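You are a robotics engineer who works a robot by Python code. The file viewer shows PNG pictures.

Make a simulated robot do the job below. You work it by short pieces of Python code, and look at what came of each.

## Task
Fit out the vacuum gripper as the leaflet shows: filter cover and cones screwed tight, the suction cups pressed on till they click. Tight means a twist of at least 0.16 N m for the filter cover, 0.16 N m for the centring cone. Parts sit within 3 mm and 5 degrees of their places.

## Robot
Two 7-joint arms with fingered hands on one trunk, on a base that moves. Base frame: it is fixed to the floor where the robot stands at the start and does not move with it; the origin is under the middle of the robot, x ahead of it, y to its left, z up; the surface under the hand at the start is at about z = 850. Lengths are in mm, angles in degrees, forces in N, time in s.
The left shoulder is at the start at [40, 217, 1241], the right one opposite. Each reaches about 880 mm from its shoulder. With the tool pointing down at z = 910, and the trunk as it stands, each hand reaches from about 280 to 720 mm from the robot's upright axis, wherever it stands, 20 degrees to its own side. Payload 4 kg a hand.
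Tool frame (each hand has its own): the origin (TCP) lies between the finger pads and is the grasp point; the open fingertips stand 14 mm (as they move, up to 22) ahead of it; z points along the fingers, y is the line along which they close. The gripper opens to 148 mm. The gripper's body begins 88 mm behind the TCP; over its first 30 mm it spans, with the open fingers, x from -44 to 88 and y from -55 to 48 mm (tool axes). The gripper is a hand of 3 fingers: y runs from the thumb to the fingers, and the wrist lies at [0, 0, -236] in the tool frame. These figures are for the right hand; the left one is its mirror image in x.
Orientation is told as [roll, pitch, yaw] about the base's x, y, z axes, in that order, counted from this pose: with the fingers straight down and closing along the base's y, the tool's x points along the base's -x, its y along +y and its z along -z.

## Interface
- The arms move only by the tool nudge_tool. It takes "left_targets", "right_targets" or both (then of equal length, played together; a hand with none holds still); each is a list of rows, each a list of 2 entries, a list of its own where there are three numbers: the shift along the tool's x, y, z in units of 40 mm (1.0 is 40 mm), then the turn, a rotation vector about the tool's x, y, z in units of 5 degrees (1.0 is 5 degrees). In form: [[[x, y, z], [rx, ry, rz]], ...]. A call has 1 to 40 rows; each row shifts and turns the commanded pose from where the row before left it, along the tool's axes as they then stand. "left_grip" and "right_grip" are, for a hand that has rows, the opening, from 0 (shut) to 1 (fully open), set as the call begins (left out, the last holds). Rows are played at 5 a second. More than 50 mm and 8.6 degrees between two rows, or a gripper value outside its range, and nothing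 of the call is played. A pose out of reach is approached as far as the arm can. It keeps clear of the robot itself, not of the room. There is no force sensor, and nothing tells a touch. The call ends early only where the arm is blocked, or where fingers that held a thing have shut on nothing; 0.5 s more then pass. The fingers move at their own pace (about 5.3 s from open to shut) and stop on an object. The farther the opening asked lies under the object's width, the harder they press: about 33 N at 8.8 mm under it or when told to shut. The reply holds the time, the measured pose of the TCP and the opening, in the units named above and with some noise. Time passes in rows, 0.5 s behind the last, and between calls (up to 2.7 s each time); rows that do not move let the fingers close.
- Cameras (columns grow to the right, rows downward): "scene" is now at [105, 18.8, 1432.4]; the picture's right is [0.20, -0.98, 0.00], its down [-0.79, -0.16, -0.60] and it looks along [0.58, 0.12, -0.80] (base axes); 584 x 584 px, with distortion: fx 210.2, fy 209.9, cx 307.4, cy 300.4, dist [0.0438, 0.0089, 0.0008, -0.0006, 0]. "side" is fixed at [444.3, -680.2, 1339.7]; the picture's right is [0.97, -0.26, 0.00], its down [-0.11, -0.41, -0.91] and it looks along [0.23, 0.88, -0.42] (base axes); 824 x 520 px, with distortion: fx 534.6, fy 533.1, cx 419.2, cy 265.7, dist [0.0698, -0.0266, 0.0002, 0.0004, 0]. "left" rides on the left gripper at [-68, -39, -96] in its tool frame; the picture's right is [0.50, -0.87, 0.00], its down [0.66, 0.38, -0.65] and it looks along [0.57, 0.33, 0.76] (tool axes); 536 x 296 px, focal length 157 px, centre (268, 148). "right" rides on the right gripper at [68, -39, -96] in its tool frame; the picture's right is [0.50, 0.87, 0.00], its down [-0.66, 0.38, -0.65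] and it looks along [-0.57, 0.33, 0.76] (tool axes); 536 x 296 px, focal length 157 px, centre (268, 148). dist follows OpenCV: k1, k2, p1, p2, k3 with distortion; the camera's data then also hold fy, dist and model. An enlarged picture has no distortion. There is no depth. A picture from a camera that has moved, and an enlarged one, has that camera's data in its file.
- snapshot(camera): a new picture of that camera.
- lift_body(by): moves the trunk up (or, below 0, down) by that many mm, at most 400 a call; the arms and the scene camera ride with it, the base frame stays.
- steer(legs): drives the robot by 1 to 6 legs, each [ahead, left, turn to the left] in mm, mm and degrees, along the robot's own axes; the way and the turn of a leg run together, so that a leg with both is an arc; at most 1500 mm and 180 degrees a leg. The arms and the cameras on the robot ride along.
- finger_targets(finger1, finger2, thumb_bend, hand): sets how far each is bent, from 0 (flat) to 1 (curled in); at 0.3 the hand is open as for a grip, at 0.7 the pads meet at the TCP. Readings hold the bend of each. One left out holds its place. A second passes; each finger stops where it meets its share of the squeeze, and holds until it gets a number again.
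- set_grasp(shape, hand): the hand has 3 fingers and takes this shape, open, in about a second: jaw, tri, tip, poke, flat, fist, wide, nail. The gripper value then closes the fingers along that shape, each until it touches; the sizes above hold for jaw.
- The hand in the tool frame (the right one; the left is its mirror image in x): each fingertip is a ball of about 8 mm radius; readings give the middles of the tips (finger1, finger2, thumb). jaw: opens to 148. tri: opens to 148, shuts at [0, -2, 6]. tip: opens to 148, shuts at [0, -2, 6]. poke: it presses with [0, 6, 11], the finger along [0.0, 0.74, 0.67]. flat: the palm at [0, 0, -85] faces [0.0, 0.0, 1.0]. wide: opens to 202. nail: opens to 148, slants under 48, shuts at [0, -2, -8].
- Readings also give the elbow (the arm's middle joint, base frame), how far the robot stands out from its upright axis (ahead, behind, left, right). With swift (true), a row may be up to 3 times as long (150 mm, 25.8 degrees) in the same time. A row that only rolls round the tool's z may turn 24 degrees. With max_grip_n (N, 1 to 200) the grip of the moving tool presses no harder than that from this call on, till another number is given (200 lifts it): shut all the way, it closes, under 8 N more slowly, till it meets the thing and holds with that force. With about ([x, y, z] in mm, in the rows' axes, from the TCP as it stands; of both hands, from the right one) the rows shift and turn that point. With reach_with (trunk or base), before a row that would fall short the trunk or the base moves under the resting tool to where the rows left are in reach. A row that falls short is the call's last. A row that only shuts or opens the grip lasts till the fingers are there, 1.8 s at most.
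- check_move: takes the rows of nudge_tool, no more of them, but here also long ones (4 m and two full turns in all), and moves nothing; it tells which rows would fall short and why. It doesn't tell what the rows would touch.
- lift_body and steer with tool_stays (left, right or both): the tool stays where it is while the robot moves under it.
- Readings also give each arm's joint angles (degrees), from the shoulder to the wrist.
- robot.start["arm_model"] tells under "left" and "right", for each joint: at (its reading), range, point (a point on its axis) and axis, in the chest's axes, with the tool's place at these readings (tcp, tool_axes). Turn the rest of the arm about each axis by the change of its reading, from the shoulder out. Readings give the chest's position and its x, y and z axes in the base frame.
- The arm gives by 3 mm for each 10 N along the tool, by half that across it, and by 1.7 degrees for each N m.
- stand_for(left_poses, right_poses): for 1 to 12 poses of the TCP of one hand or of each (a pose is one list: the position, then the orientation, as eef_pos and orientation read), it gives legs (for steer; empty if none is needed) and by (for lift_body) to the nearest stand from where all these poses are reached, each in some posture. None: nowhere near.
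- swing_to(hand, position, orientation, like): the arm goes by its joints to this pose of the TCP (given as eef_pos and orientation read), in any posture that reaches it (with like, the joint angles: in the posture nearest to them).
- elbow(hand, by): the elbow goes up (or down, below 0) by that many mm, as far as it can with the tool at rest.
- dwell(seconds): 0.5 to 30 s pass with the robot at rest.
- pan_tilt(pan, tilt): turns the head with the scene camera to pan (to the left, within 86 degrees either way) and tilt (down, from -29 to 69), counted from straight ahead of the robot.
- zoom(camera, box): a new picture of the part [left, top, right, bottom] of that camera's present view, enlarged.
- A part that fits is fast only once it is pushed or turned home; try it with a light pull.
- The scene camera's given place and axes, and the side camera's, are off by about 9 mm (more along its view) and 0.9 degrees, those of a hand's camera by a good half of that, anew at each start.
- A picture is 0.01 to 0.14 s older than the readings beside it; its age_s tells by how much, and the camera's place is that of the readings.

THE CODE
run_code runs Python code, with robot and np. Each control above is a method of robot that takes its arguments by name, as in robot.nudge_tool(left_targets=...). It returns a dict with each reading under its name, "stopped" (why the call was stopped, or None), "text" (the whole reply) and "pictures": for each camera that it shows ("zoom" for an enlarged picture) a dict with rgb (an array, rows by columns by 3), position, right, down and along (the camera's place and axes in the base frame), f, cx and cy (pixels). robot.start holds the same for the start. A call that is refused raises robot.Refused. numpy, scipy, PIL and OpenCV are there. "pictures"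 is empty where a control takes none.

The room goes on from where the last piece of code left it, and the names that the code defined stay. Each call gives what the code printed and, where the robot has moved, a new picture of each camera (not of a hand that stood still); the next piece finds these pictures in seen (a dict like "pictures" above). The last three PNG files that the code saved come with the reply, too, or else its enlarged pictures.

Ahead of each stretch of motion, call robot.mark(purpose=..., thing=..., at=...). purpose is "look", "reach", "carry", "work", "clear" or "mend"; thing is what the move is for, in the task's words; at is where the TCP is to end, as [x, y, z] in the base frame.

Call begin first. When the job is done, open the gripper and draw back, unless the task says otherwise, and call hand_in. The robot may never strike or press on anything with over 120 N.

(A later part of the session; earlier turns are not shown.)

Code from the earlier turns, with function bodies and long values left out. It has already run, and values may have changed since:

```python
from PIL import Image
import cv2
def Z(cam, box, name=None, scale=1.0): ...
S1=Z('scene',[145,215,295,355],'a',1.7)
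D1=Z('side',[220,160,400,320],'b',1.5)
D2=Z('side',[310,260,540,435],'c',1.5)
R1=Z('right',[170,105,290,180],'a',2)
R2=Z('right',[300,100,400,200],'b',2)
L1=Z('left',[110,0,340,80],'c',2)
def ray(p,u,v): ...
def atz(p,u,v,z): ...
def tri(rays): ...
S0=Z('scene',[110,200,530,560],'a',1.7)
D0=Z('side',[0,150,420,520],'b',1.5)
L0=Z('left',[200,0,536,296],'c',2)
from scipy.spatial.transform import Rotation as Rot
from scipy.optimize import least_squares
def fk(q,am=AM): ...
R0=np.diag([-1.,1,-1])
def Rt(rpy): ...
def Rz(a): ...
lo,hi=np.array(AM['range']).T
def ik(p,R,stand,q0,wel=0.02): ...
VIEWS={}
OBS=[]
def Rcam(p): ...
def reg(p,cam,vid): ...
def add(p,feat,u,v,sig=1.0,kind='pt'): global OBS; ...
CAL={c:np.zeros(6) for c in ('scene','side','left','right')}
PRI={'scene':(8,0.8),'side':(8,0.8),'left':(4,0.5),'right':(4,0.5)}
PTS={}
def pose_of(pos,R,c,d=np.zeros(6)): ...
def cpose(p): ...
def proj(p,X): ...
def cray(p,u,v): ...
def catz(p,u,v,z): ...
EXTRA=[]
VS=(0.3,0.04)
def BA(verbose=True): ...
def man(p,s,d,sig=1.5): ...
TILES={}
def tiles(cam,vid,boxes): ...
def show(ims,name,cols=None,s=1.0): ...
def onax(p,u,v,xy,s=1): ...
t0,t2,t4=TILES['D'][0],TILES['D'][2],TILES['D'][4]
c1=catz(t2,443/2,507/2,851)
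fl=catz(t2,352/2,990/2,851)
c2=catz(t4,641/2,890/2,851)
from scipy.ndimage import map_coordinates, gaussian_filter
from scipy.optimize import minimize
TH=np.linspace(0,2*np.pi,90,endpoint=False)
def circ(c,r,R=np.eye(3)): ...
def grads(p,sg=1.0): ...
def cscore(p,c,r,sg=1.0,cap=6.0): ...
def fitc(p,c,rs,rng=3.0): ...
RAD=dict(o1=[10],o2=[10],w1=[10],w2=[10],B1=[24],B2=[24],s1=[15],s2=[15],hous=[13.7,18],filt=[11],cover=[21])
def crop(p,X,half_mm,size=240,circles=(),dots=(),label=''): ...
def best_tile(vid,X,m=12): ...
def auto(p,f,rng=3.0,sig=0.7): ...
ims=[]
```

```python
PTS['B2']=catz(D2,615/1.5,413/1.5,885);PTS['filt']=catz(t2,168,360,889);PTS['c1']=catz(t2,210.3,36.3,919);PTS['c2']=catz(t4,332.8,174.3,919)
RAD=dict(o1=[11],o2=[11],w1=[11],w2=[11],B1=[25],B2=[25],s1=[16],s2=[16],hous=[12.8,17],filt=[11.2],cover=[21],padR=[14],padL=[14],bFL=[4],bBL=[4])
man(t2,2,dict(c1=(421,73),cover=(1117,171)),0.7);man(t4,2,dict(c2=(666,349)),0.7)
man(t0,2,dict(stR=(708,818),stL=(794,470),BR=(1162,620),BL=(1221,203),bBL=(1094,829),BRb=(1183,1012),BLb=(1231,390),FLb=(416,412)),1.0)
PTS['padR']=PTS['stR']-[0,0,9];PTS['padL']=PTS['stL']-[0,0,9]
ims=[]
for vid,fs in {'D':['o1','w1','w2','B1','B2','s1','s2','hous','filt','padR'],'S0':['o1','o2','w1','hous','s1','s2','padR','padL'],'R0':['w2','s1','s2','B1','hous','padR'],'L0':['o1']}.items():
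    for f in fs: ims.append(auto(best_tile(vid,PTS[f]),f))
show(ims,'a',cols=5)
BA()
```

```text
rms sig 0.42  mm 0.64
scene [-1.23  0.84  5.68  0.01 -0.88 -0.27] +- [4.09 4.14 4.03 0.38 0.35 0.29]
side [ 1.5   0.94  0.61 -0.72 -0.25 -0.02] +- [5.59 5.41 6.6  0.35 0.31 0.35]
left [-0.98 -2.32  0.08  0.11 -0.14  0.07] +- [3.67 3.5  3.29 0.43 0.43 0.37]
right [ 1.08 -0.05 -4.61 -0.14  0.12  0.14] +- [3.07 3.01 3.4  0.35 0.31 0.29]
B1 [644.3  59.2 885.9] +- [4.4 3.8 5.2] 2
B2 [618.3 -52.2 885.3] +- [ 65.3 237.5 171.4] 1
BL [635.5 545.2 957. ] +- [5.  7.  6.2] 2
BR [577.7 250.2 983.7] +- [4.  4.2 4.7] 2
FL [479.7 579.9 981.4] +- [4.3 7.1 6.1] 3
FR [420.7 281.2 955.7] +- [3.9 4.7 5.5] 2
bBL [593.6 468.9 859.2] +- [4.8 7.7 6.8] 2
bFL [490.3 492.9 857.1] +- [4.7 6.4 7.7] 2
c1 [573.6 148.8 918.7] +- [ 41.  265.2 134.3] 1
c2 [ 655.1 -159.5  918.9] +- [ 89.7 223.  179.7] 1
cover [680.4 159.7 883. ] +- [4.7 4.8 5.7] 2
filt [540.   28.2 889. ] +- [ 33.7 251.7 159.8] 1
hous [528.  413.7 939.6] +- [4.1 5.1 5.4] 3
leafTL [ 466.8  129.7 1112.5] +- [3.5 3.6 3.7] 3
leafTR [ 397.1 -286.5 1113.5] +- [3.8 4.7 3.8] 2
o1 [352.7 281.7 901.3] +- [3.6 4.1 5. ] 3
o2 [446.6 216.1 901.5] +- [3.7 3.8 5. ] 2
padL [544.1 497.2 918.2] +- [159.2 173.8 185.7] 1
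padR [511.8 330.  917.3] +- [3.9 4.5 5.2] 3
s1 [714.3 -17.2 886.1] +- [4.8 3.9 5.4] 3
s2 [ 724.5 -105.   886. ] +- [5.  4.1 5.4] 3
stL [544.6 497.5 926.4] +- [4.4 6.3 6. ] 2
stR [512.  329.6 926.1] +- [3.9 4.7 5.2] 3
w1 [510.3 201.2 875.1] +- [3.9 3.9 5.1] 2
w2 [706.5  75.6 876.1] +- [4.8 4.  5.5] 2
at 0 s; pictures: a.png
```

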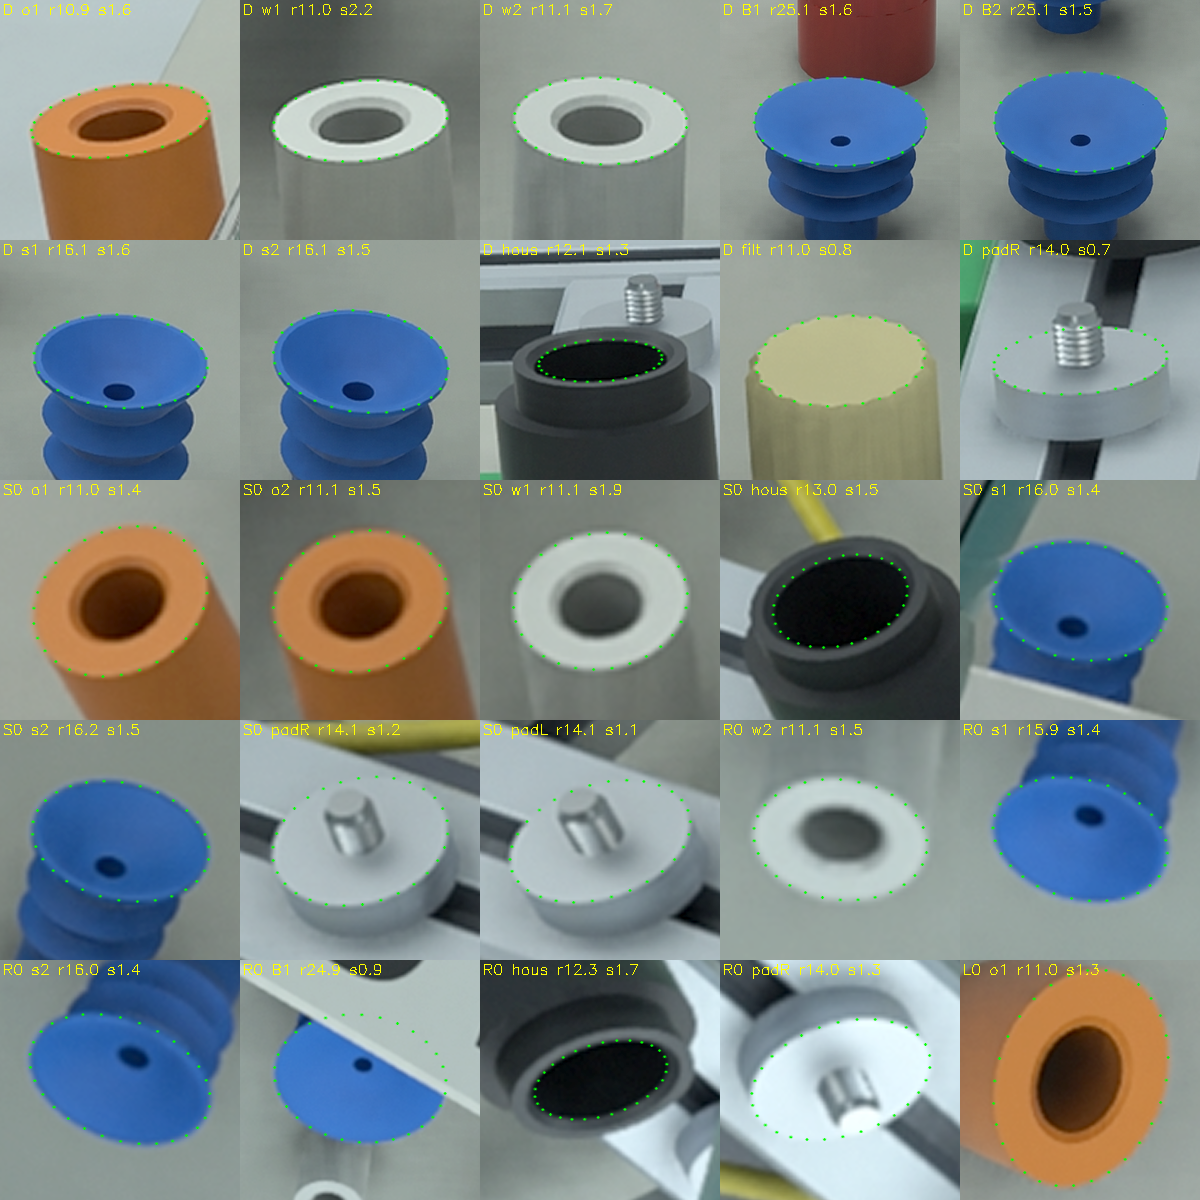

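```python
RAD['hous']=[12.6]
ims=[auto(best_tile(v,PTS['hous']),'hous') for v in ('D','S0','R0')]
LA,LB=PTS['leafTL'],PTS['leafTR'];LC,LD=np.array([320,150,850.]),np.array([248,-268,850.])
LEAF=np.array([(LA*a+LB*(1-a))*b+(LC*a+LD*(1-a))*(1-b) for a in np.linspace(0,1,60) for b in np.linspace(0,1,30)])
def clear(pts):
    seg=np.concatenate([np.linspace(pts[i],pts[j],25) for i,j in ((2,3),(3,4),(4,5))])
    return np.sqrt(((seg[:,None]-LEAF[None])**2).sum(-1)).min()
def ike(p,R,stand,q0,ez,w=0.05):
    c=np.array([stand[0],stand[1],stand[3]]);Rb=Rz(stand[2]);pl=Rb.T@(np.array(p)-c);Rl=Rb.T@R
    def f(q):
        a,b,pts=fk(q);return np.r_[a-pl,300*Rot.from_matrix(b@Rl.T).as_rotvec(),w*(pts[3][2]+c[2]-ez)]
    s=least_squares(f,np.clip(q0,lo+2.1,hi-2.1),bounds=(lo+2,hi-2))
    return s.x,np.linalg.norm(s.fun[:6]),fk(s.x)[2]@Rb.T+c
T={'filt':(540,28,888),'hous':(528,414,960),'cover':(680,160,880),'c1':(574,149,890),'c2':(655,-160,890),'c2up':(655,-160,1010),'w1':(510,201,875),'o2':(447,216,895),'o1':(353,282,895),'o1up':(353,282,1000),'FR':(421,281,1010),'FL':(480,580,1050),'BL':(635,545,960),'s2':(724,-105,880)}
for stand in [(38,290,35,1290),(52,303,30,1290)]:
    print(stand)
    for n,p in T.items():
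        for ez in (1300,1380):
            q,e,pts=ike(p,Rt([0,0,175]),stand,np.array([100,45,-115,100,-110,80,-30.]),ez)
            print(' ',n,q,round(e,1),'elbow',pts[3],'clear',round(clear(pts)))
```

```text
(38, 290, 35, 1290)
  filt [  -3.    94.6  -37.3  115.9 -121.8   61.2  -36.7] 0.0 elbow [ 422.1 -153.9 1300. ] clear 88
  filt [ -43.8  116.   -18.5  115.9 -110.1   27.9  -16. ] 0.0 elbow [ 485.8  -69.2 1380. ] clear 90
  hous [  93.8   35.4 -114.1  103.9 -115.2   80.7   -4.7] 0.0 elbow [ 557.9  156.6 1300. ] clear 187
  hous [ 109.    25.5 -139.5  103.9  -93.9   55.2    1.8] 0.0 elbow [ 540.3  204.4 1380. ] clear 248
  cover [  98.9   58.  -141.5   84.8  -93.3   55.1  -44.6] 0.0 elbow [ 536.8    6.5 1300. ] clear 187
  cover [ 100.6   56.8 -145.    84.8  -90.6   52.9  -44.5] 0.1 elbow [ 538.6   12.1 1306. ] clear 189
  c1 [ 102.7   69.4 -141.   111.9 -118.3   61.3  -22. ] 0.0 elbow [ 505.7  -58.4 1300. ] clear 107
  c1 [ 105.3   68.1 -145.   111.9 -117.    59.   -20.8] 0.1 elbow [ 508.5  -53.1 1307.1] clear 108
  c2 [-37.5  96.5 -12.5  67.1 -74.4  56.1 -98.1] 0.0 elbow [ 437.5 -140.8 1300. ] clear 167
  c2 [ -61.3  115.6  -26.4   67.2  -10.5   40.4 -127.6] 0.1 elbow [ 500.   -62.3 1336.9] clear 203
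  c2up [  72.6   98.8  -86.    75.2 -112.1   93.4 -102.1] 0.0 elbow [ 381.8 -182.1 1300. ] clear 179
  c2up [   2.6  107.3  -44.    75.2  -76.8   67.9 -100.1] 0.0 elbow [ 410.2 -149.3 1380. ] clear 238
  w1 [  99.5   59.5 -144.1  122.1 -129.3   57.9    3.7] 0.0 elbow [ 533.1   -3.2 1300. ] clear 70
  w1 [ 100.1   59.1 -145.   122.1 -129.1   57.3    4.2] 0.1 elbow [ 533.9   -1.1 1302.1] clear 70
  o2 [  98.7   56.7 -143.   135.  -140.2   65.5   18.3] 0.0 elbow [ 539.4   13.8 1300. ] clear 68
  o2 [ 100.1   55.7 -145.   135.  -140.    63.9   19.8] 0.1 elbow [ 540.9   19.  1305.2] clear 70
  o1 [  95.5   29.3 -145.   142.  -150.2   66.    55.3] 5.6 elbow [ 554.8  185.5 1298.2] clear 146
  o1 [  95.5   29.3 -145.   142.  -150.1   66.    55.3] 5.6 elbow [ 554.8  185.6 1298.6] clear 146
  o1up [  94.4   43.3 -112.1  142.  -124.8   90.4   21.7] 41.1 elbow [ 557.8  106.1 1301.9] clear 175
  o1up [ 110.5   35.3 -133.2  142.  -117.3   67.7   32.8] 41.1 elbow [ 547.4  144.  1380.7] clear 214
  FR [  94.4   54.3 -107.3  142.  -127.8   95.4    9.3] 1.5 elbow [ 546.6   37.7 1300.1] clear 165
  FR [ 114.    47.  -133.1  142.  -119.8   73.1   20.8] 1.5 elbow [ 542.2   68.3 1380. ] clear 195
  FL [  91.6   11.7  -94.    80.4 -120.8  105.   -14.5] 0.0 elbow [ 516.   303.3 1300. ] clear 223
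  FL [ 106.2    7.4 -118.9   80.4  -90.8   80.3   -8.4] 0.0 elbow [ 495.3  317.5 1380. ] clear 271
  BL [  94.4    7.6 -131.4   47.9  -78.3   76.2  -40.5] 0.0 elbow [ 506.7  319.8 1300. ] clear 233
  BL [  97.8    3.9 -145.    48.   -61.3   70.   -43.1] 0.3 elbow [ 496.3  334.7 1317.1] clear 249
  s2 [  92.1   72.6 -145.    51.   -66.3   61.1 -102.6] 0.1 elbow [ 493.   -77.2 1270.5] clear 162
  s2 [  92.2   72.7 -145.    51.1  -66.5   61.1 -102.5] 0.3 elbow [ 492.8  -77.4 1270.7] clear 163
(52, 303, 30, 1290)
  filt [ 109.3   87.5 -145.   115.8 -125.2   68.2  -41.1] 0.0 elbow [ 408.2 -164.  1277.9] clear 85
  filt [ 109.3   87.5 -145.   115.8 -125.2   68.2  -41. ] 0.1 elbow [ 408.3 -163.9 1278. ] clear 85
  hous [  93.6   30.4 -113.7  103.9 -115.1   80.7   -4.8] 0.0 elbow [ 557.5  156.5 1300. ] clear 187
  hous [ 108.3   20.8 -137.8  103.9  -93.9   55.2    1.7] 0.0 elbow [ 539.9  204.4 1380. ] clear 248
  cover [  97.8   53.1 -140.3   84.7  -93.1   55.1  -44.7] 0.0 elbow [ 536.4    6.8 1300. ] clear 187
  cover [ 100.    51.3 -145.    84.7  -89.1   51.8  -44.6] 0.1 elbow [ 539.    15.2 1308.7] clear 189
  c1 [ 100.3   64.5 -138.4  111.8 -118.3   61.3  -22.1] 0.0 elbow [ 505.3  -58.3 1300. ] clear 107
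  c1 [ 104.4   62.2 -145.   111.8 -115.8   56.9  -19.8] 0.1 elbow [ 510.6  -48.1 1313.3] clear 108
  c2 [ 104.7   84.5 -145.    67.   -87.5   63.6  -96.8] 0.0 elbow [ 422.  -153.5 1279.7] clear 148
  c2 [ 104.7   84.5 -145.    66.9  -87.5   63.6  -96.8] 0.1 elbow [ 422.  -153.4 1279.7] clear 148
  c2up [  52.1   94.3  -65.4   75.1 -112.    93.4 -102.1] 0.0 elbow [ 381.8 -181.7 1300. ] clear 179
  c2up [ -13.5  107.8  -27.3   75.1  -76.7   67.9 -100.2] 0.0 elbow [ 410.3 -148.9 1380. ] clear 238
  w1 [  98.3   54.6 -142.6  122.1 -129.3   57.9    3.5] 0.0 elbow [ 532.6   -3.2 1300. ] clear 70
  w1 [  99.7   53.4 -145.   122.1 -128.7   56.     5.1] 0.1 elbow [ 534.7    2.6 1305.9] clear 71
  o2 [  97.7   51.8 -141.7  134.9 -140.1   65.5   18.1] 0.0 elbow [ 538.8   13.6 1300. ] clear 68
  o2 [  99.8   50.1 -145.   134.9 -139.8   62.6   20.8] 0.2 elbow [ 541.5   22.8 1309.2] clear 71
  o1 [  95.5   24.  -144.9  142.  -150.3   65.5   55.9] 5.4 elbow [ 554.1  187.2 1300. ] clear 147
  o1 [  95.6   23.9 -145.   142.  -150.2   65.3   55.9] 5.4 elbow [ 554.1  187.7 1300.7] clear 148
  o1up [  94.    38.5 -111.5  142.  -124.9   90.5   21.6] 40.9 elbow [ 557.4  105.5 1301.6] clear 175
  o1up [ 109.4   30.7 -131.2  142.  -117.3   67.7   32.7] 40.9 elbow [ 547.1  143.5 1380.7] clear 214
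  FR [  93.9   49.4 -106.7  142.  -127.8   95.4    9.2] 1.3 elbow [ 546.    37.4 1300.1] clear 165
  FR [ 112.    42.5 -130.4  142.  -119.8   73.1   20.7] 1.3 elbow [ 541.7   68.  1380. ] clear 195
  FL [  91.6    6.7  -93.8   80.4 -120.8  105.   -14.6] 0.0 elbow [ 515.7  303.3 1300. ] clear 223
  FL [ 106.1    2.7 -117.5   80.4  -90.8   80.3   -8.5] 0.0 elbow [ 495.   317.4 1380. ] clear 271
  BL [  94.3    2.6 -131.1   47.8  -78.1   76.2  -40.7] 0.0 elbow [ 506.2  320.1 1300. ] clear 233
  BL [  97.9   -1.2 -145.    47.9  -60.4   69.8  -43.4] 0.3 elbow [ 495.3  335.6 1317.7] clear 250
  s2 [  91.7   67.4 -145.    50.8  -65.7   61.  -102.9] 0.1 elbow [ 493.2  -76.2 1270.7] clear 163
  s2 [  91.8   67.5 -145.    50.9  -65.8   61.  -102.8] 0.3 elbow [ 493.   -76.4 1270.9] clear 163
at 0 s; pictures: none, as the robot has not moved
```

```python
for a in [(36,318),(415,483),(830,672)]:
    X=catz(S0,a[0]/1.7,a[1]/1.7,848);print(X,X[0]*.979-X[1]*.205)
robot.mark(purpose="reach",thing="filter",at=[540,28,888])
r=robot.lift_body(by=55);print(r['stopped'])
r=robot.steer(legs=[[69,314,0],[0,0,20.2]]);print(r['text'])
```

```text
[401.1 707.  848. ] 247.78790212130914
[290.6 127.6 848. ] 258.31690437338773
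[ 203.7 -291.1  848. ] 259.07491857849243
None
time: 5.3
left_eef_pos: [261.1, 798.0, 1246.6]
left_orientation: [-0.2, 0.0, 20.1]
left_gripper_width: 148.0
left_shape: jaw
left_bend: [0.3, 0.3, 0.3]
left_fingertips: [[-70.9, 40.8, 5.1], [70.5, 41.0, 5.6], [-0.6, -81.7, 5.9]]
left_joint angles: [-5.7, 126.0, 15.1, 117.2, -83.7, 96.1, -88.2]
left_elbow: [-16.5, 820.5, 1512.7]
right_eef_pos: [432.4, 433.0, 1232.3]
right_orientation: [-0.1, 0.3, 20.1]
right_gripper_width: 148.1
right_shape: jaw
right_bend: [0.3, 0.3, 0.3]
right_fingertips: [[70.8, 41.7, 5.5], [-70.5, 41.1, 5.2], [0.3, -81.7, 6.0]]
right_joint angles: [112.4, 16.4, -84.0, 108.5, -104.3, 115.9, 145.5]
right_elbow: [516.9, 167.5, 1434.9]
trunk travel left (down, up): [-467.0, 39.0]
robot x, y, heading: [70.3, 311.4, 20.2]
stands out: [465.0, 276.0, 591.0, 345.0]
chest position: [72.2, 318.0, 1297.2]
chest axes: [[0.9395, 0.3424, -0.0033], [-0.3424, 0.9395, -0.0017], [0.0025, 0.0027, 1.0]]
head pan, tilt: [11.8, 53.2]
at 5 s; pictures: scene, right, left, side
```

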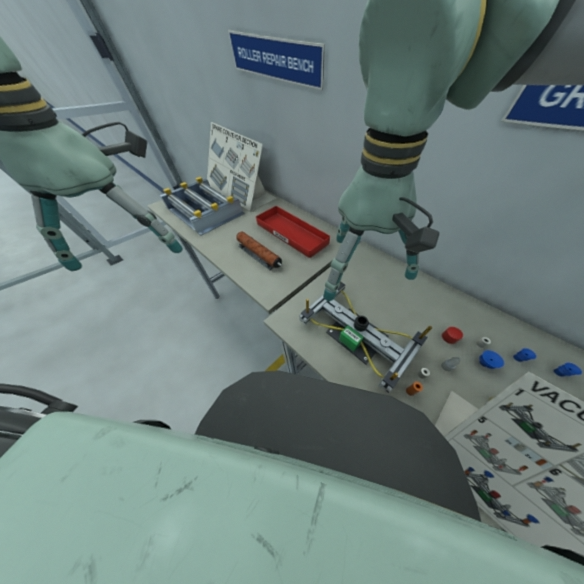

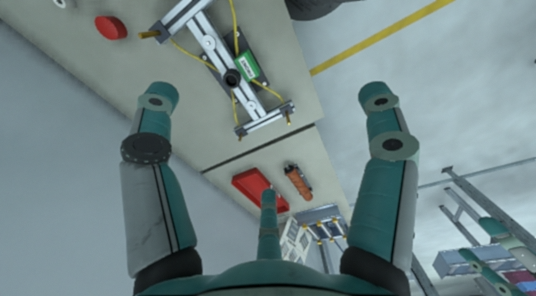

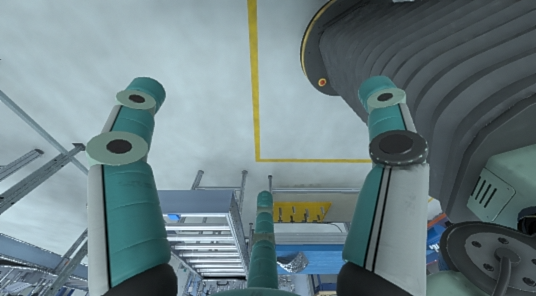

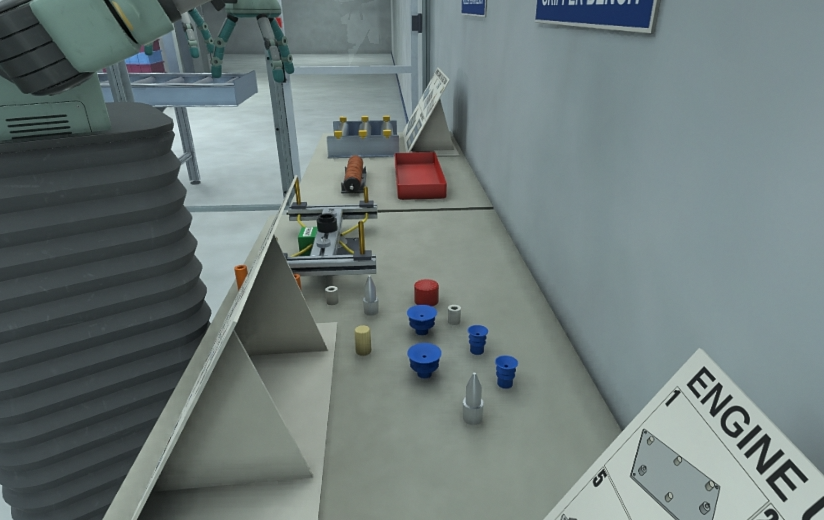

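```python
INTR={'scene':(210.2,209.9,307.4,300.4,[0.0438,0.0089,0.0008,-0.0006,0],584,584),'side':(534.6,533.1,419.2,265.7,[0.0698,-0.0266,0.0002,0.0004,0],824,520),'right':(156.8,156.8,268,148,[0]*5,536,296),'left':(156.8,156.8,268,148,[0]*5,536,296)}
def snap(cam):
    p=robot.snapshot(camera=cam)['pictures'][cam];p['cam']=cam;return p
def fullpx(cam,X,base):
    o,R=cpose(base);q=(np.array(X,float)-o)@R;fx,fy,cx,cy,d,W,H=INTR[cam]
    if q[2]<=0: return np.array([-1e4,-1e4])
    return cv2.projectPoints(q[None],np.zeros(3),np.zeros(3),np.array([[fx,0,cx],[0,fy,cy],[0,0,1.]]),np.array(d,float))[0].ravel()
def zat(cam,X,vid=None,mag=6,base=None):
    base=base or snap(cam);u,v=fullpx(cam,X,base);W,H=INTR[cam][5:];w,h=W/mag/2,H/mag/2
    if not(0<u<W and 0<v<H): return None
    u=np.clip(u,w,W-w);v=np.clip(v,h,H-h)
    p=Z(cam,[int(round(a)) for a in (u-w,v-h,u+w,v+h)]);p['cam']=cam
    if cam=='side': vid='D'
    if vid: reg(p,cam,vid)
    return p
PIC={}
RAD.update(FL=[2.9],FR=[2.9],BL=[2.9],BR=[2.9],stR=[2.9],stL=[2.9],c1=[2.0],c2=[2.0],cover=[20.8],bFL=[4.2,2.0],bBL=[4.2,2.0])
def survey(cam,vid,fs,rng=3.0,cols=5,name='a',mag=6):
    base=snap(cam);ims=[]
    for f in fs:
        o,R=cpose(base);dep=np.dot(PTS[f]-o,R[:,2]);obl=np.linalg.norm(PTS[f]-o)/max(dep,1)
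        m=min(mag,INTR[cam][6]*dep/INTR[cam][0]/obl/(2*(max(RAD[f])+rng+4)))
        p=zat(cam,PTS[f],vid,max(m,1),base)
        if p is None: print(f,'not in view');continue
        PIC[vid,f]=p;ims.append(auto(p,f,rng))
    if name and ims: show(ims,name,cols=min(cols,len(ims)))
    return ims
def drop(vid,*fs): OBS[:]=[o for o in OBS if not(o['view']==vid and o['feat'] in fs)]
survey('scene','S1',['o2','w1','w2','B1','s1','s2','cover','hous','padR','padL','stR','stL','FL','FR','BR','c1','bFL'],5,name='a')
survey('right','R1',['cover','hous','padR','padL','stR','stL','FL','BL','BR','bFL','bBL','w2'],5,name='b')
for c in ('right','left'):
    p=seen[c];R=Rt(r[c+'_orientation']);print((p['position']-r[c+'_eef_pos'])@R)
    p=robot.start['pictures'][c];R=Rt(robot.start[c+'_orientation']);print((p['position']-robot.start[c+'_eef_pos'])@R)
```

```text
[ 68.2 -37.  -95. ]
[ 67.9 -38.9 -95.6]
[-67.3 -38.8 -96.5]
[-67.  -37.8 -95.9]
at 5 s; pictures: a.png, b.png
```

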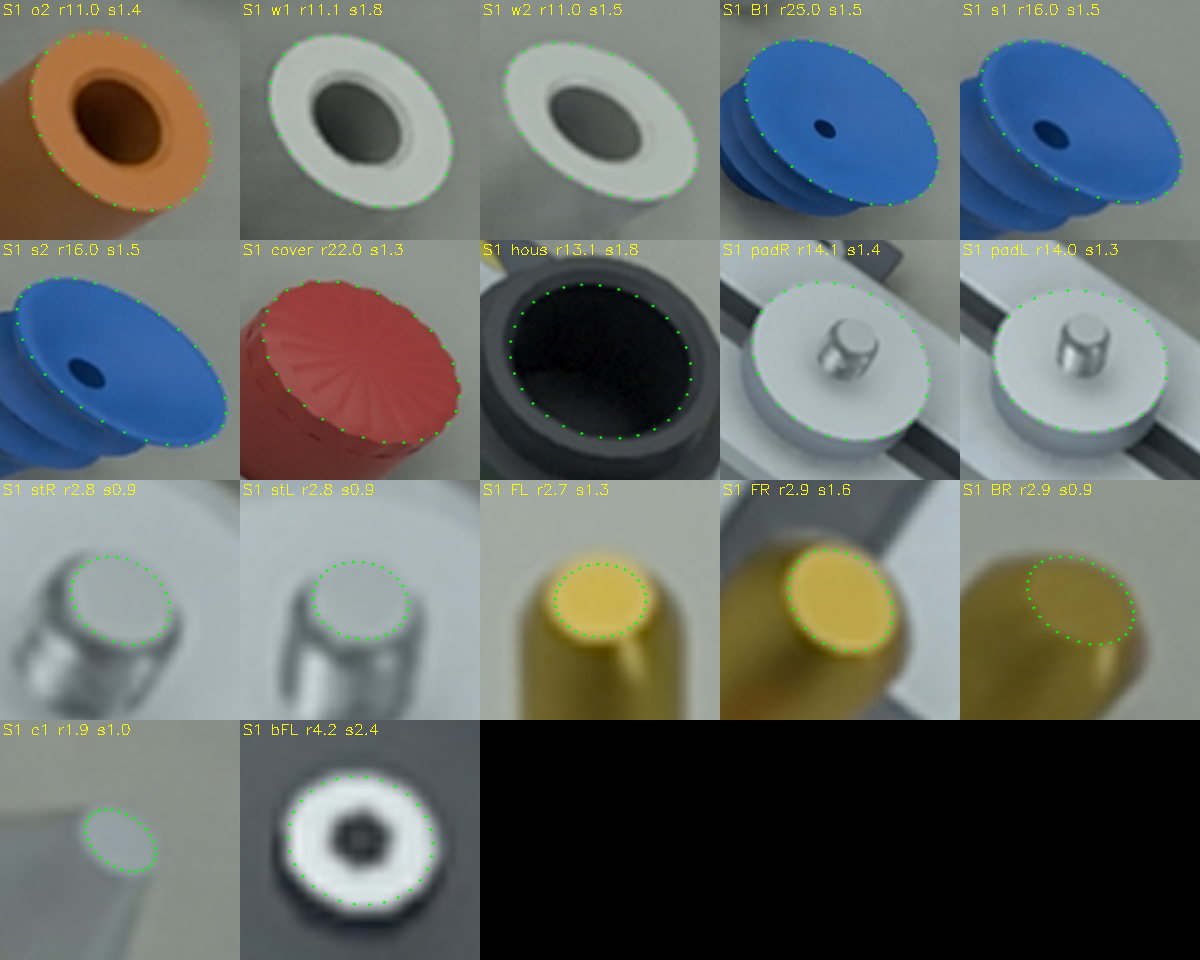

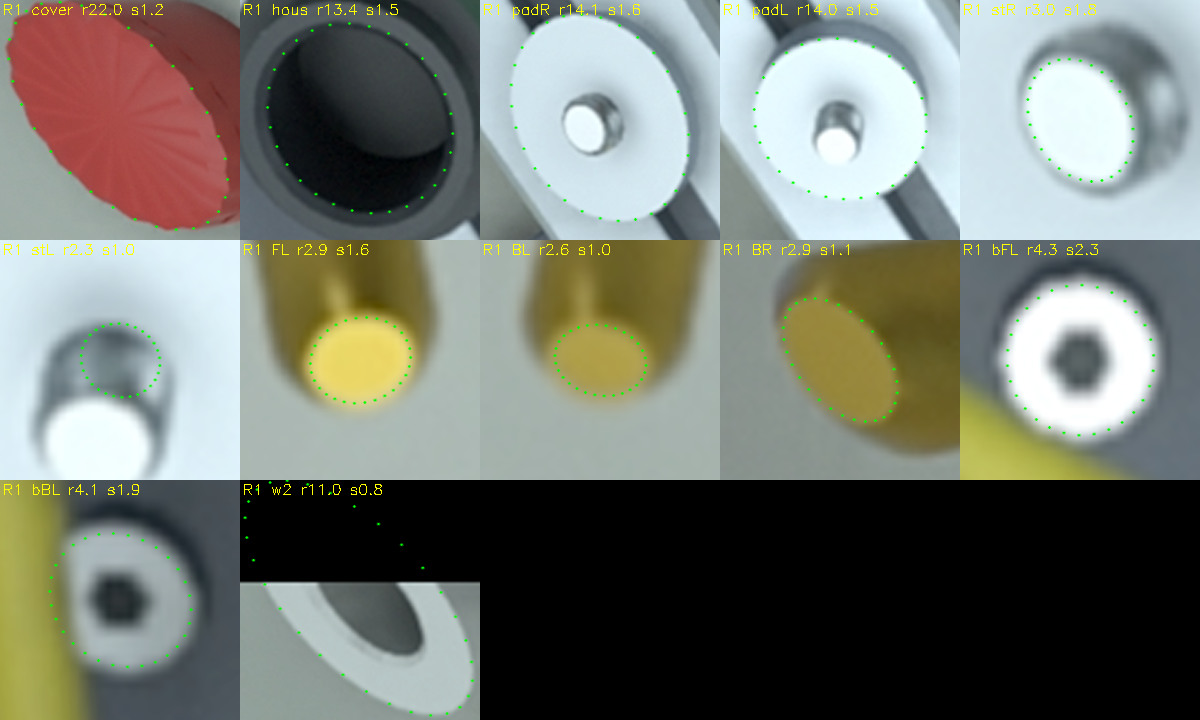

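```python
drop('R1','stL');RAD['cover']=[21.9];RAD['hous']=[13.1]
def same(P):
    return [(P['o1'][2]-P['o2'][2])/.1,(P['w1'][2]-P['w2'][2])/.1,(P['s1'][2]-P['s2'][2])/.1,(P['B1'][2]-P['B2'][2])/.1,(P['c1'][2]-P['c2'][2])/.1,(P['FL'][2]-P['BR'][2])/.1,(P['FR'][2]-P['BL'][2])/.1,(P['padL'][2]-P['padR'][2])/.1,(P['stL'][2]-P['stR'][2])/.1,
     *((P['stL']-P['padL'])[:2]/.1),*((P['stR']-P['padR'])[:2]/.1),(P['filt'][2]-P['w1'][2]-13.2)/.7,(P['B1'][2]-P['s1'][2])/.5]
EXTRA[:]=[same]
BA(False)
ims=[]
for vid,fs in {'D':['cover','BR','BL','stR'],'S0':['FL','FR','BL','BR','stR','stL','bFL'],'R0':['FR','cover','bBL'],'L0':['FL','bFL']}.items():
    for f in fs: ims.append(auto(best_tile(vid,PTS[f]),f,1.5))
show(ims,'a',cols=6)
BA()
for v in VIEWS: print(v,np.round(VIEWS[v]['d'],2).tolist())
```

```text
rms sig 0.64  mm 0.56
  outlier D cover pt 2.6 sig 0.5 mm
rms sig 0.55  mm 0.50
scene [ 1.   -0.79  5.47 -0.21 -0.98 -0.44] +- [2.13 2.62 2.69 0.11 0.09 0.11]
side [ 6.67 -0.25  2.84 -0.81 -0.72  0.16] +- [4.04 3.1  3.62 0.09 0.15 0.1 ]
left [ 1.51 -1.99  1.44  0.08  0.22  0.12] +- [3.08 2.85 2.67 0.22 0.29 0.27]
right [ 0.25 -0.3  -6.16  0.01  0.31  0.07] +- [2.51 2.64 2.94 0.1  0.11 0.11]
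B1 [641.7  58.6 886.7] +- [3.5 3.2 3. ] 3
B2 [616.3 -53.2 886.7] +- [3.5 3.2 3. ] 1
BL [631.  543.2 958.3] +- [3.3 3.3 3. ] 3
BR [574.7 248.7 984.7] +- [3.2 3.  3. ] 4
FL [474.  573.6 984.7] +- [2.9 2.9 3. ] 5
FR [417.3 278.5 958.3] +- [2.8 2.7 3. ] 3
bBL [588.9 467.8 860.2] +- [3.2 3.1 3.1] 3
bFL [485.1 487.8 859.8] +- [3.  2.9 3.2] 4
c1 [570.7 145.9 920.7] +- [3.2 3.  3. ] 2
c2 [ 653.4 -160.7  920.7] +- [3.7 3.3 3. ] 1
cover [676.3 157.7 882.8] +- [3.5 3.2 3.1] 4
filt [538.1  27.7 890. ] +- [3.2 3.2 3.1] 1
hous [523.9 411.  940.7] +- [3. 3. 3.] 5
leafTL [ 465.5  129.  1112.8] +- [3.2 3.2 3.2] 3
leafTR [ 398.9 -287.1 1114.7] +- [3.3 3.3 3. ] 2
o1 [349.9 278.7 903.8] +- [2.7 2.5 3. ] 3
o2 [443.4 213.6 903.8] +- [2.9 2.8 3. ] 3
padL [540.2 494.5 918.9] +- [3.1 3.  3. ] 3
padR [508.3 327.6 918.9] +- [3.  2.9 3. ] 5
s1 [711.7 -17.5 886.6] +- [3.7 3.3 3.1] 4
s2 [ 722.2 -105.   886.6] +- [3.8 3.4 3.1] 4
stL [540.2 494.5 927.8] +- [3.1 3.  3. ] 3
stR [508.3 327.6 927.8] +- [3.  2.9 3. ] 5
w1 [507.3 199.3 876.8] +- [3.1 2.9 3.1] 3
w2 [703.4  75.  876.8] +- [3.6 3.3 3.1] 4
S0 [-0.08, 0.08, -0.04, -0.01, -0.01, -0.0]
D [0.01, -0.0, 0.0, -0.0, -0.0, 0.0]
R0 [-0.06, -0.01, 0.04, 0.01, -0.02, -0.03]
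L0 [0.01, -0.01, 0.01, 0.0, 0.0, 0.0]
S1 [0.08, -0.09, 0.05, 0.01, 0.01, 0.0]
R1 [0.06, 0.0, -0.06, -0.01, 0.02, 0.03]
at 5 s; pictures: a.png
```

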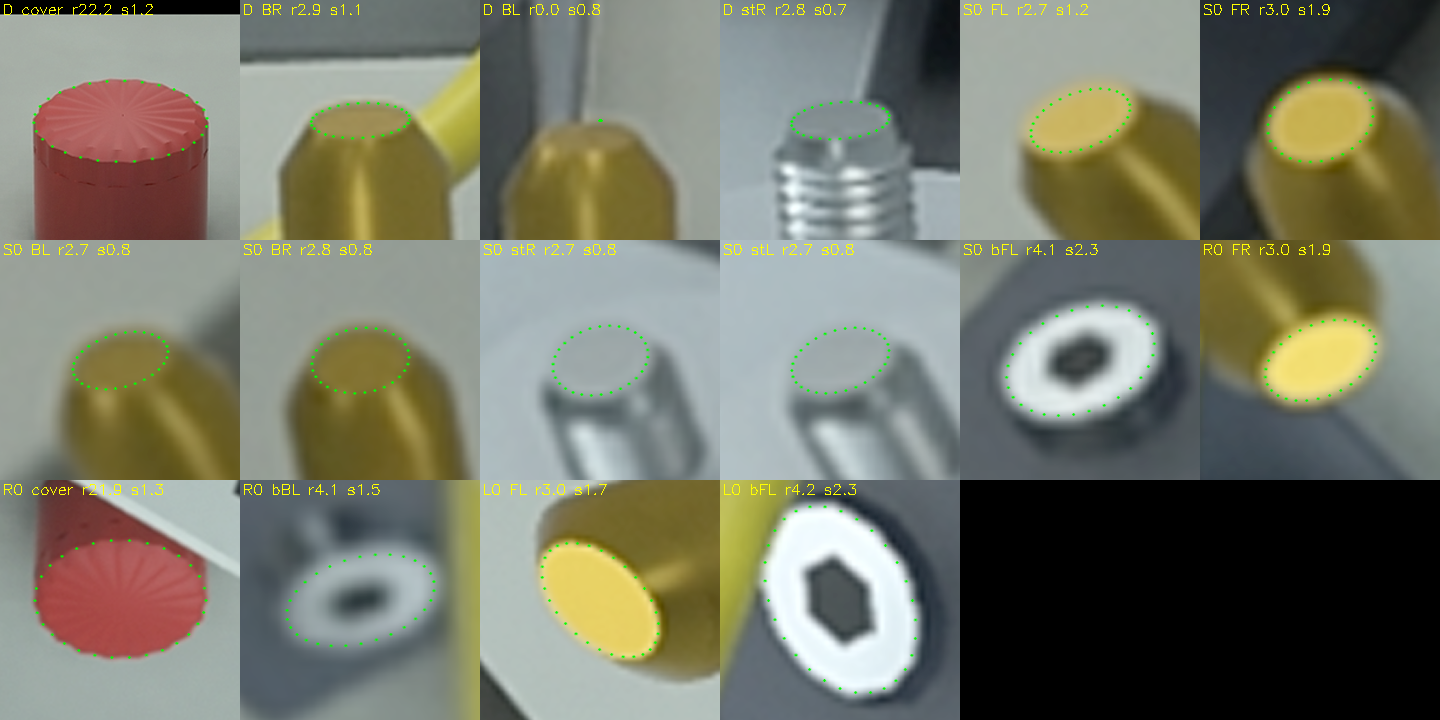

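```python
drop('D','BL');man(t0,2,dict(BL=(1221.5,203)),1.0)
from scipy.spatial.transform import Slerp
LAST=r
def _mount(sx):
    a=np.radians(40.8);al=np.array([-sx*np.cos(np.pi/6)*np.sin(a),.5*np.sin(a),np.cos(a)]);ri=np.array([.5,sx*np.cos(np.pi/6),0])
    return np.array([sx*67.8,-39.1,-96.]),np.c_[ri,np.cross(al,ri),al]
MOUNT={'right':_mount(1),'left':_mount(-1)}
LOG={'right':[],'left':[]}
def tool_of(p,h):
    R=Rcam(p)@MOUNT[h][1].T;return np.array(p['position'])-R@MOUNT[h][0],R
def tool(h='right'): return tool_of(snap(h),h)
def rpy(R): return Rot.from_matrix(R@R0).as_euler('xyz',degrees=True)
def path(p0,R_0,wps,R1,step=35,rnd=30,astep=8.0,rot=(0,1),nmin=1):
    P=[np.array(p0,float)]+[np.array(w,float) for w in wps];pts=[P[0]]
    for i in range(1,len(P)-1):
        a,b=P[i-1]-P[i],P[i+1]-P[i];la,lb=np.linalg.norm(a),np.linalg.norm(b)
        if la<1e-6 or lb<1e-6: continue
        A=P[i]+a/la*min(rnd,la/2);B=P[i]+b/lb*min(rnd,lb/2)
        pts+=[(1-t)**2*A+2*t*(1-t)*P[i]+t*t*B for t in np.linspace(0,1,12)]
    pts=np.array(pts+[P[-1]]);s=np.r_[0,np.cumsum(np.linalg.norm(np.diff(pts,axis=0),axis=1)+1e-9)]
    rv=Rot.from_matrix(R1@R_0.T).as_rotvec();ang=np.degrees(np.linalg.norm(rv))
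    for n in range(nmin,200):
        w=np.minimum(1,np.minimum(np.arange(1,n+1),np.arange(n,0,-1))/3.);u=np.cumsum(w)/w.sum()
        ur=np.clip((u-rot[0])/(rot[1]-rot[0]),0,1)
        if w.max()/w.sum()*s[-1]<=step and np.diff(np.r_[0,ur]).max()*ang<=astep: break
    return [(np.array([np.interp(t*s[-1],s,pts[:,k]) for k in range(3)]),Rot.from_rotvec(rv*tr).as_matrix()@R_0) for t,tr in zip(u,ur)]
def rows_of(p0,R_0,poses):
    rows=[];p,R=p0,R_0
    for q,S in poses:
        rows.append([(R.T@(q-p)/40).tolist(),(Rot.from_matrix(R.T@S).as_rotvec(degrees=True)/5).tolist()]);p,R=q,S
    return rows
def armpts(r,h):
    am=robot.start['arm_model'][h];return fk(np.array(r[h+'_joint angles']),am)[2]@np.array(r['chest axes'])+r['chest position']
def report(r,h):
    global LAST;LAST=r
    p,R=tool(h);LOG[h].append((p,R,np.array(r[h+'_eef_pos']),Rt(r[h+'_orientation'])))
    print('t',r['time'],'stop',r['stopped'],'| tcp',p,np.round(rpy(R),2).tolist(),'read',r[h+'_eef_pos'],r[h+'_orientation'],'w',r[h+'_gripper_width'])
    print('   tips',r[h+'_fingertips'],'q',r[h+'_joint angles'],'elb',r[h+'_elbow'],'chest z',r['chest position'][2],'leaf clear %.0f'%clear(armpts(r,h)))
def play(rows,h='right',grip=None,force=None,**kw):
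    for i in range(0,len(rows),40):
        a={h+'_targets':rows[i:i+40]};a.update(kw)
        if grip is not None and i==0: a[h+'_grip']=grip/148
        if force is not None: a['max_grip_n']=force
        r=robot.nudge_tool(**a)
        if r['stopped']: break
    report(r,h);return r
def go(wps,yaw=None,h='right',grip=None,force=None,R1=None,check=False,**kw):
    p0,R_0=tool(h)
    if R1 is None: R1=R_0 if yaw is None else Rt([0,0,yaw])
    rows=rows_of(p0,R_0,path(p0,R_0,wps,R1,**kw))
    if check: print(len(rows),robot.check_move(**{h+'_targets':rows[:40]})['text']);return
    return play(rows,h,grip,force)
print(tool()[0],rpy(tool()[1]))
robot.mark(purpose="reach",thing="filter",at=[538,28,880])
r=robot.set_grasp(shape='tri',hand='right');report(r,'right')
go([[590,230,1120]],175,check=True)
```

```text
[ 431.7  434.9 1231.5] [-0.1  0.1 20. ]
t 6.2 stop None | tcp [ 432.7  433.2 1232.4] [0.06, 0.2, 20.03] read [432.1, 433.4, 1232.1] [-0.1, 0.3, 20.1] w 148.1
   tips [[70.8, 41.7, 5.5], [-70.5, 41.1, 5.2], [0.3, -81.7, 6.0]] q [112.4, 16.5, -84.0, 108.5, -104.3, 115.9, 145.5] elb [517.2, 166.5, 1438.1] chest z 1297.2 leaf clear 280
22 every row is in reach
right fingertips at the last pose, as now bent (base frame): [[656.0, 182.0, 1116.0], [515.0, 194.0, 1116.0], [596.0, 311.0, 1116.0]]
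at 6 s; pictures: scene, side
```

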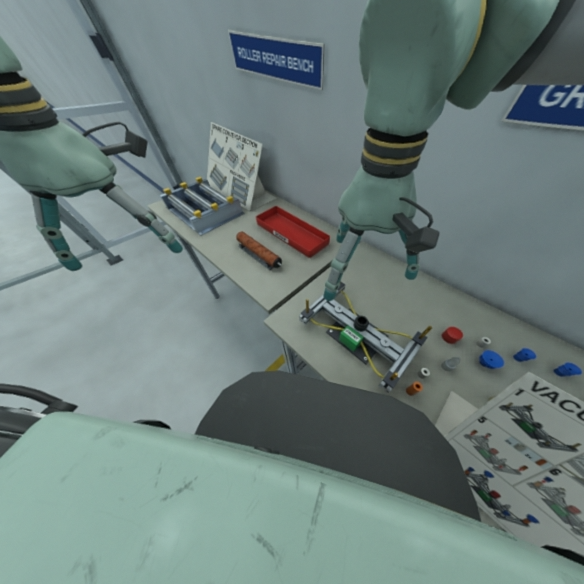

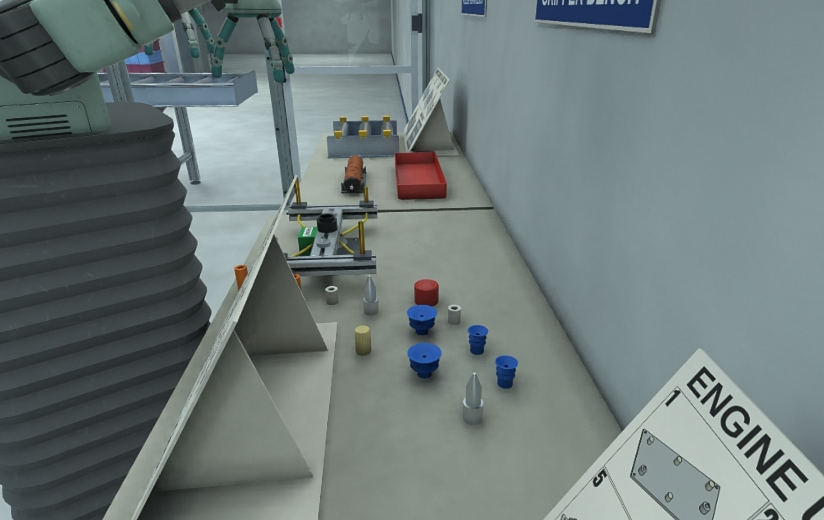

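```python
r=go([[575,290,1140]],130,grip=60)
```

```text
t 10.5 stop None | tcp [ 574.   290.5 1140.3] [0.12, -0.11, 130.04] read [573.5, 288.7, 1142.2] [0.2, 0.0, 130.0] w 60.5
   tips [[33.5, 18.9, 6.1], [-32.9, 18.9, 6.6], [-0.5, -38.2, 6.1]] q [111.7, 41.1, -105.3, 108.6, -106.3, 101.6, 13.0] elb [514.0, 12.2, 1398.8] chest z 1295.4 leaf clear 255
at 10 s; pictures: scene, right, side
```

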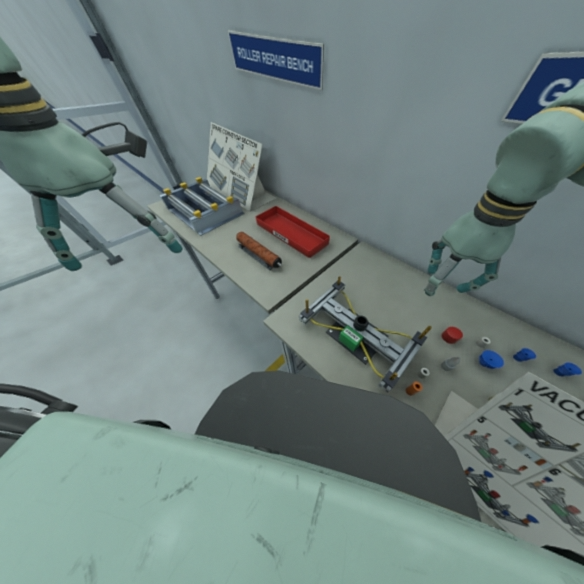

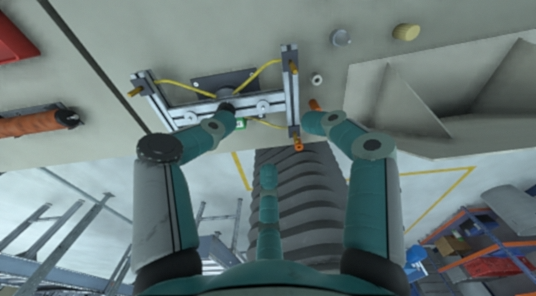

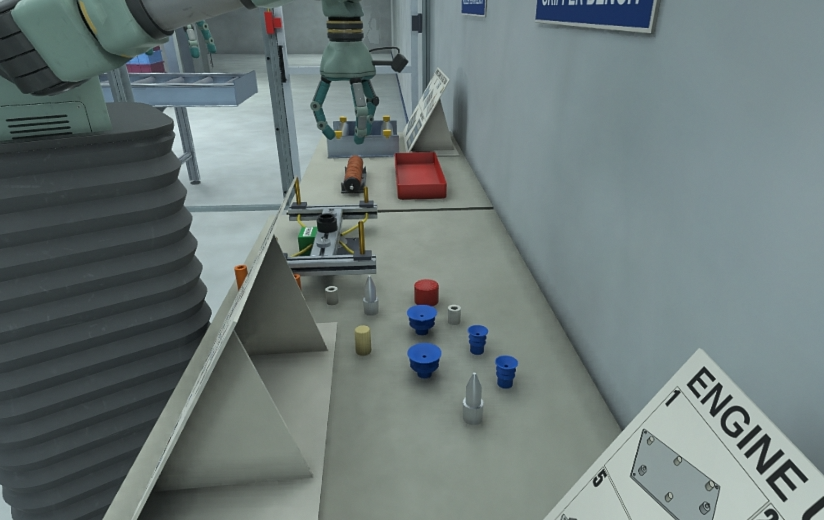

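```python
survey('right','R2',['padR','padL','stR','BL','BR','FR','bBL','w1','o1','c1','filt'],6,name='a')
p=zat('side',tool()[0]+[0,0,40],mag=3.5);show([p['rgb']],'b',s=1.5)
BA()
for v in VIEWS: print(v,np.round(VIEWS[v]['d'],2).tolist())
```

```text
rms sig 3.79  mm 1.10
  outlier R2 stR pt 19.7 sig 5.0 mm
  outlier R2 FR pt 30.1 sig 8.2 mm
scene [ 2.24  0.33  4.8  -0.16 -0.9  -0.37] +- [0.65 1.97 2.33 0.09 0.06 0.06]
side [ 4.61  1.67 -0.56 -0.73 -0.57  0.12] +- [1.55 2.77 1.97 0.07 0.09 0.07]
left [ 2.8  -2.1   0.77  0.15  0.23  0.24] +- [2.61 2.16 2.28 0.2  0.29 0.21]
right [-1.21 -1.52 -7.6  -0.01  0.28  0.09] +- [0.45 1.89 2.16 0.07 0.06 0.06]
B1 [641.3  56.2 887. ] +- [0.5 0.5 2.9] 3
B2 [615.6 -55.9 887. ] +- [0.6 0.7 2.9] 1
BL [631.  540.6 958.7] +- [0.5 0.5 2.8] 4
BR [574.5 246.3 985.2] +- [0.3 0.3 2.8] 5
FL [474.2 571.1 985.2] +- [0.5 0.5 2.8] 5
FR [416.9 276.8 958.7] +- [0.4 0.4 2.8] 4
bBL [589.1 465.4 860.9] +- [0.4 0.5 2.9] 4
bFL [485.2 485.4 860.4] +- [0.5 0.5 3. ] 4
c1 [570.3 143.7 921. ] +- [0.4 0.4 2.8] 3
c2 [ 652.4 -163.6  921. ] +- [0.7 0.8 2.8] 1
cover [676.1 155.3 883.3] +- [0.5 0.5 2.9] 4
filt [537.4  24.1 890.9] +- [0.5 0.6 2.8] 2
hous [523.9 408.6 941.3] +- [0.4 0.4 2.9] 5
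leafTL [ 464.8  126.6 1113.3] +- [1.3 1.7 3.1] 3
leafTR [ 397.2 -289.4 1114.4] +- [1.2 1.6 3. ] 2
o1 [349.7 276.7 904.1] +- [0.4 0.4 2.8] 4
o2 [443.2 211.5 904.1] +- [0.4 0.4 2.8] 3
padL [540.3 492.1 919.4] +- [0.4 0.4 2.8] 4
padR [508.2 325.2 919.4] +- [0.3 0.3 2.8] 6
s1 [711.3 -20.1 887. ] +- [0.7 0.6 2.9] 4
s2 [ 721.7 -107.7  887. ] +- [0.7 0.6 2.9] 4
stL [540.3 492.1 928.3] +- [0.4 0.4 2.8] 3
stR [508.3 325.2 928.3] +- [0.3 0.3 2.8] 6
w1 [507.1 197.  877.2] +- [0.4 0.4 2.9] 4
w2 [703.1  72.6 877.2] +- [0.6 0.5 2.9] 4
S0 [-0.09, 0.06, -0.09, -0.01, -0.02, 0.0]
D [0.01, 0.0, -0.0, -0.0, -0.0, 0.0]
R0 [-0.08, 0.07, -0.01, -0.0, -0.03, 0.0]
L0 [0.01, -0.01, 0.0, 0.0, 0.0, 0.0]
S1 [0.1, -0.06, 0.1, 0.01, 0.01, -0.01]
R1 [0.09, -0.02, -0.08, -0.01, 0.02, 0.04]
R2 [-0.02, -0.06, 0.07, 0.01, 0.02, -0.04]
at 10 s; pictures: a.png, b.png
```

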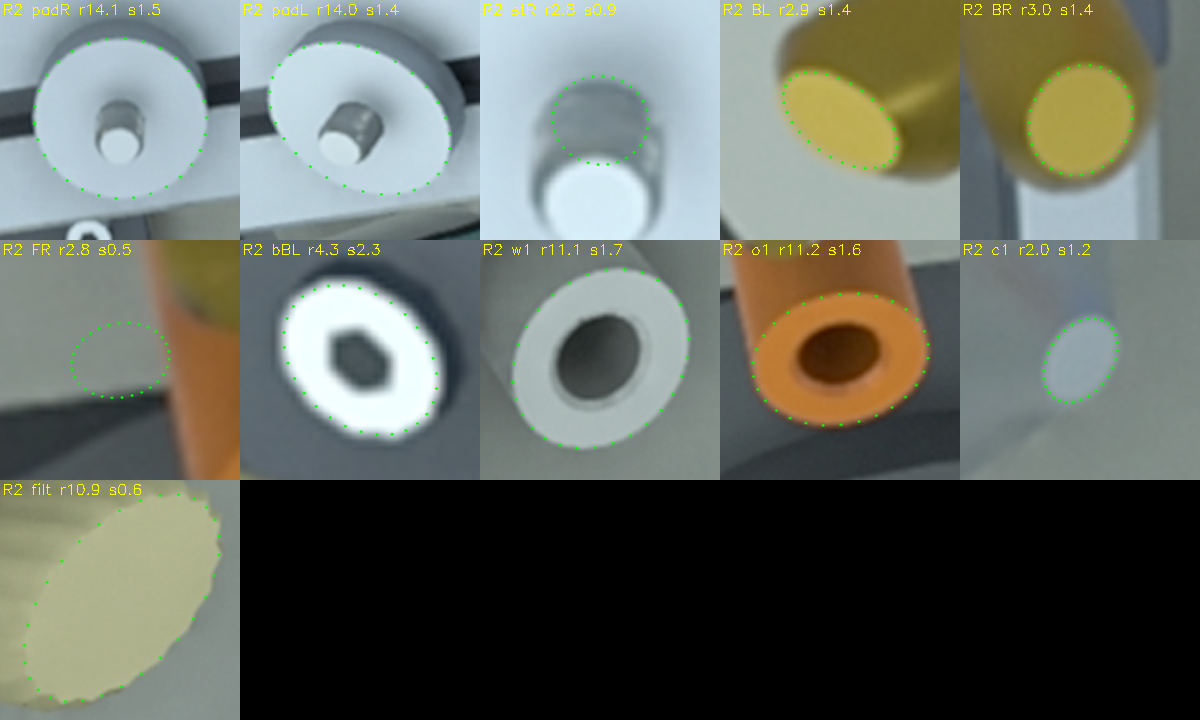

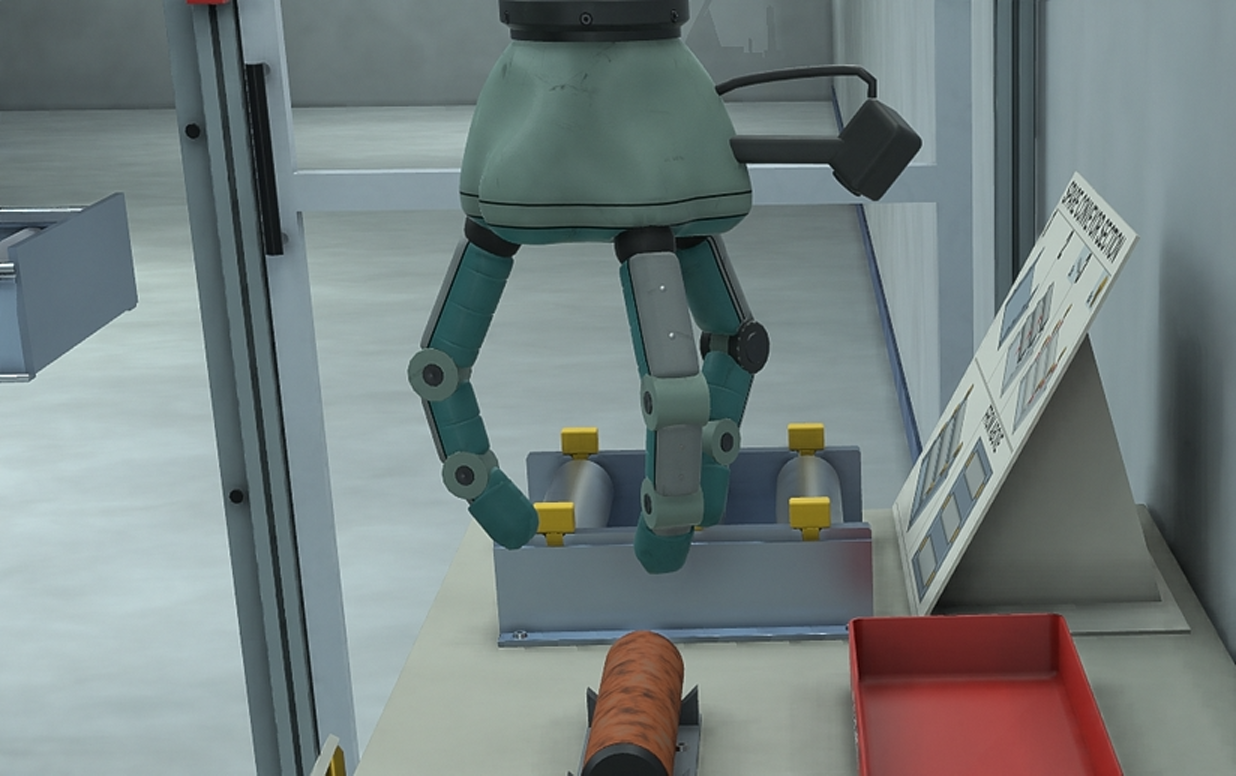

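```python
drop('R2','stR','FR');BA(False)
ims=[auto(PIC['R2',f],f,1.0) for f in ('stR','FR')]+[auto(PIC['R1','stL'],'stL',1.0)]
def tips(h='right',r=None):
    p,R=tool(h);return np.array((r or LAST)[h+'_fingertips'])@R.T+p
def ballcrop(p,X,half=16,size=400,r=8):
    im=crop(p,X,half,size);o,R=cpose(p);d=(X-o)/np.linalg.norm(X-o);a=np.cross(d,[0,0,1]);a/=np.linalg.norm(a);b=np.cross(d,a)
    uv=proj(p,X);s=size/(2*half*p['f']/np.dot(X-o,R[:,2]))
    for q in ((proj(p,X+r*(np.outer(np.cos(TH),a)+np.outer(np.sin(TH),b)))-uv)*s+size/2)[::2]: cv2.circle(im,tuple(np.round(q).astype(int)),1,(255,255,0),-1)
    return im
TP=tips();TPP={}
ims=[]
for c in ('side','scene','right'):
    for i,X in enumerate(TP):
        TPP[c,i]=zat(c,X,{'side':'D','scene':'S2','right':'R2'}[c]);ims.append(ballcrop(TPP[c,i],X))
show(ims,'a',cols=3)
```

```text
rms sig 0.47  mm 0.46
at 10 s; pictures: a.png
```

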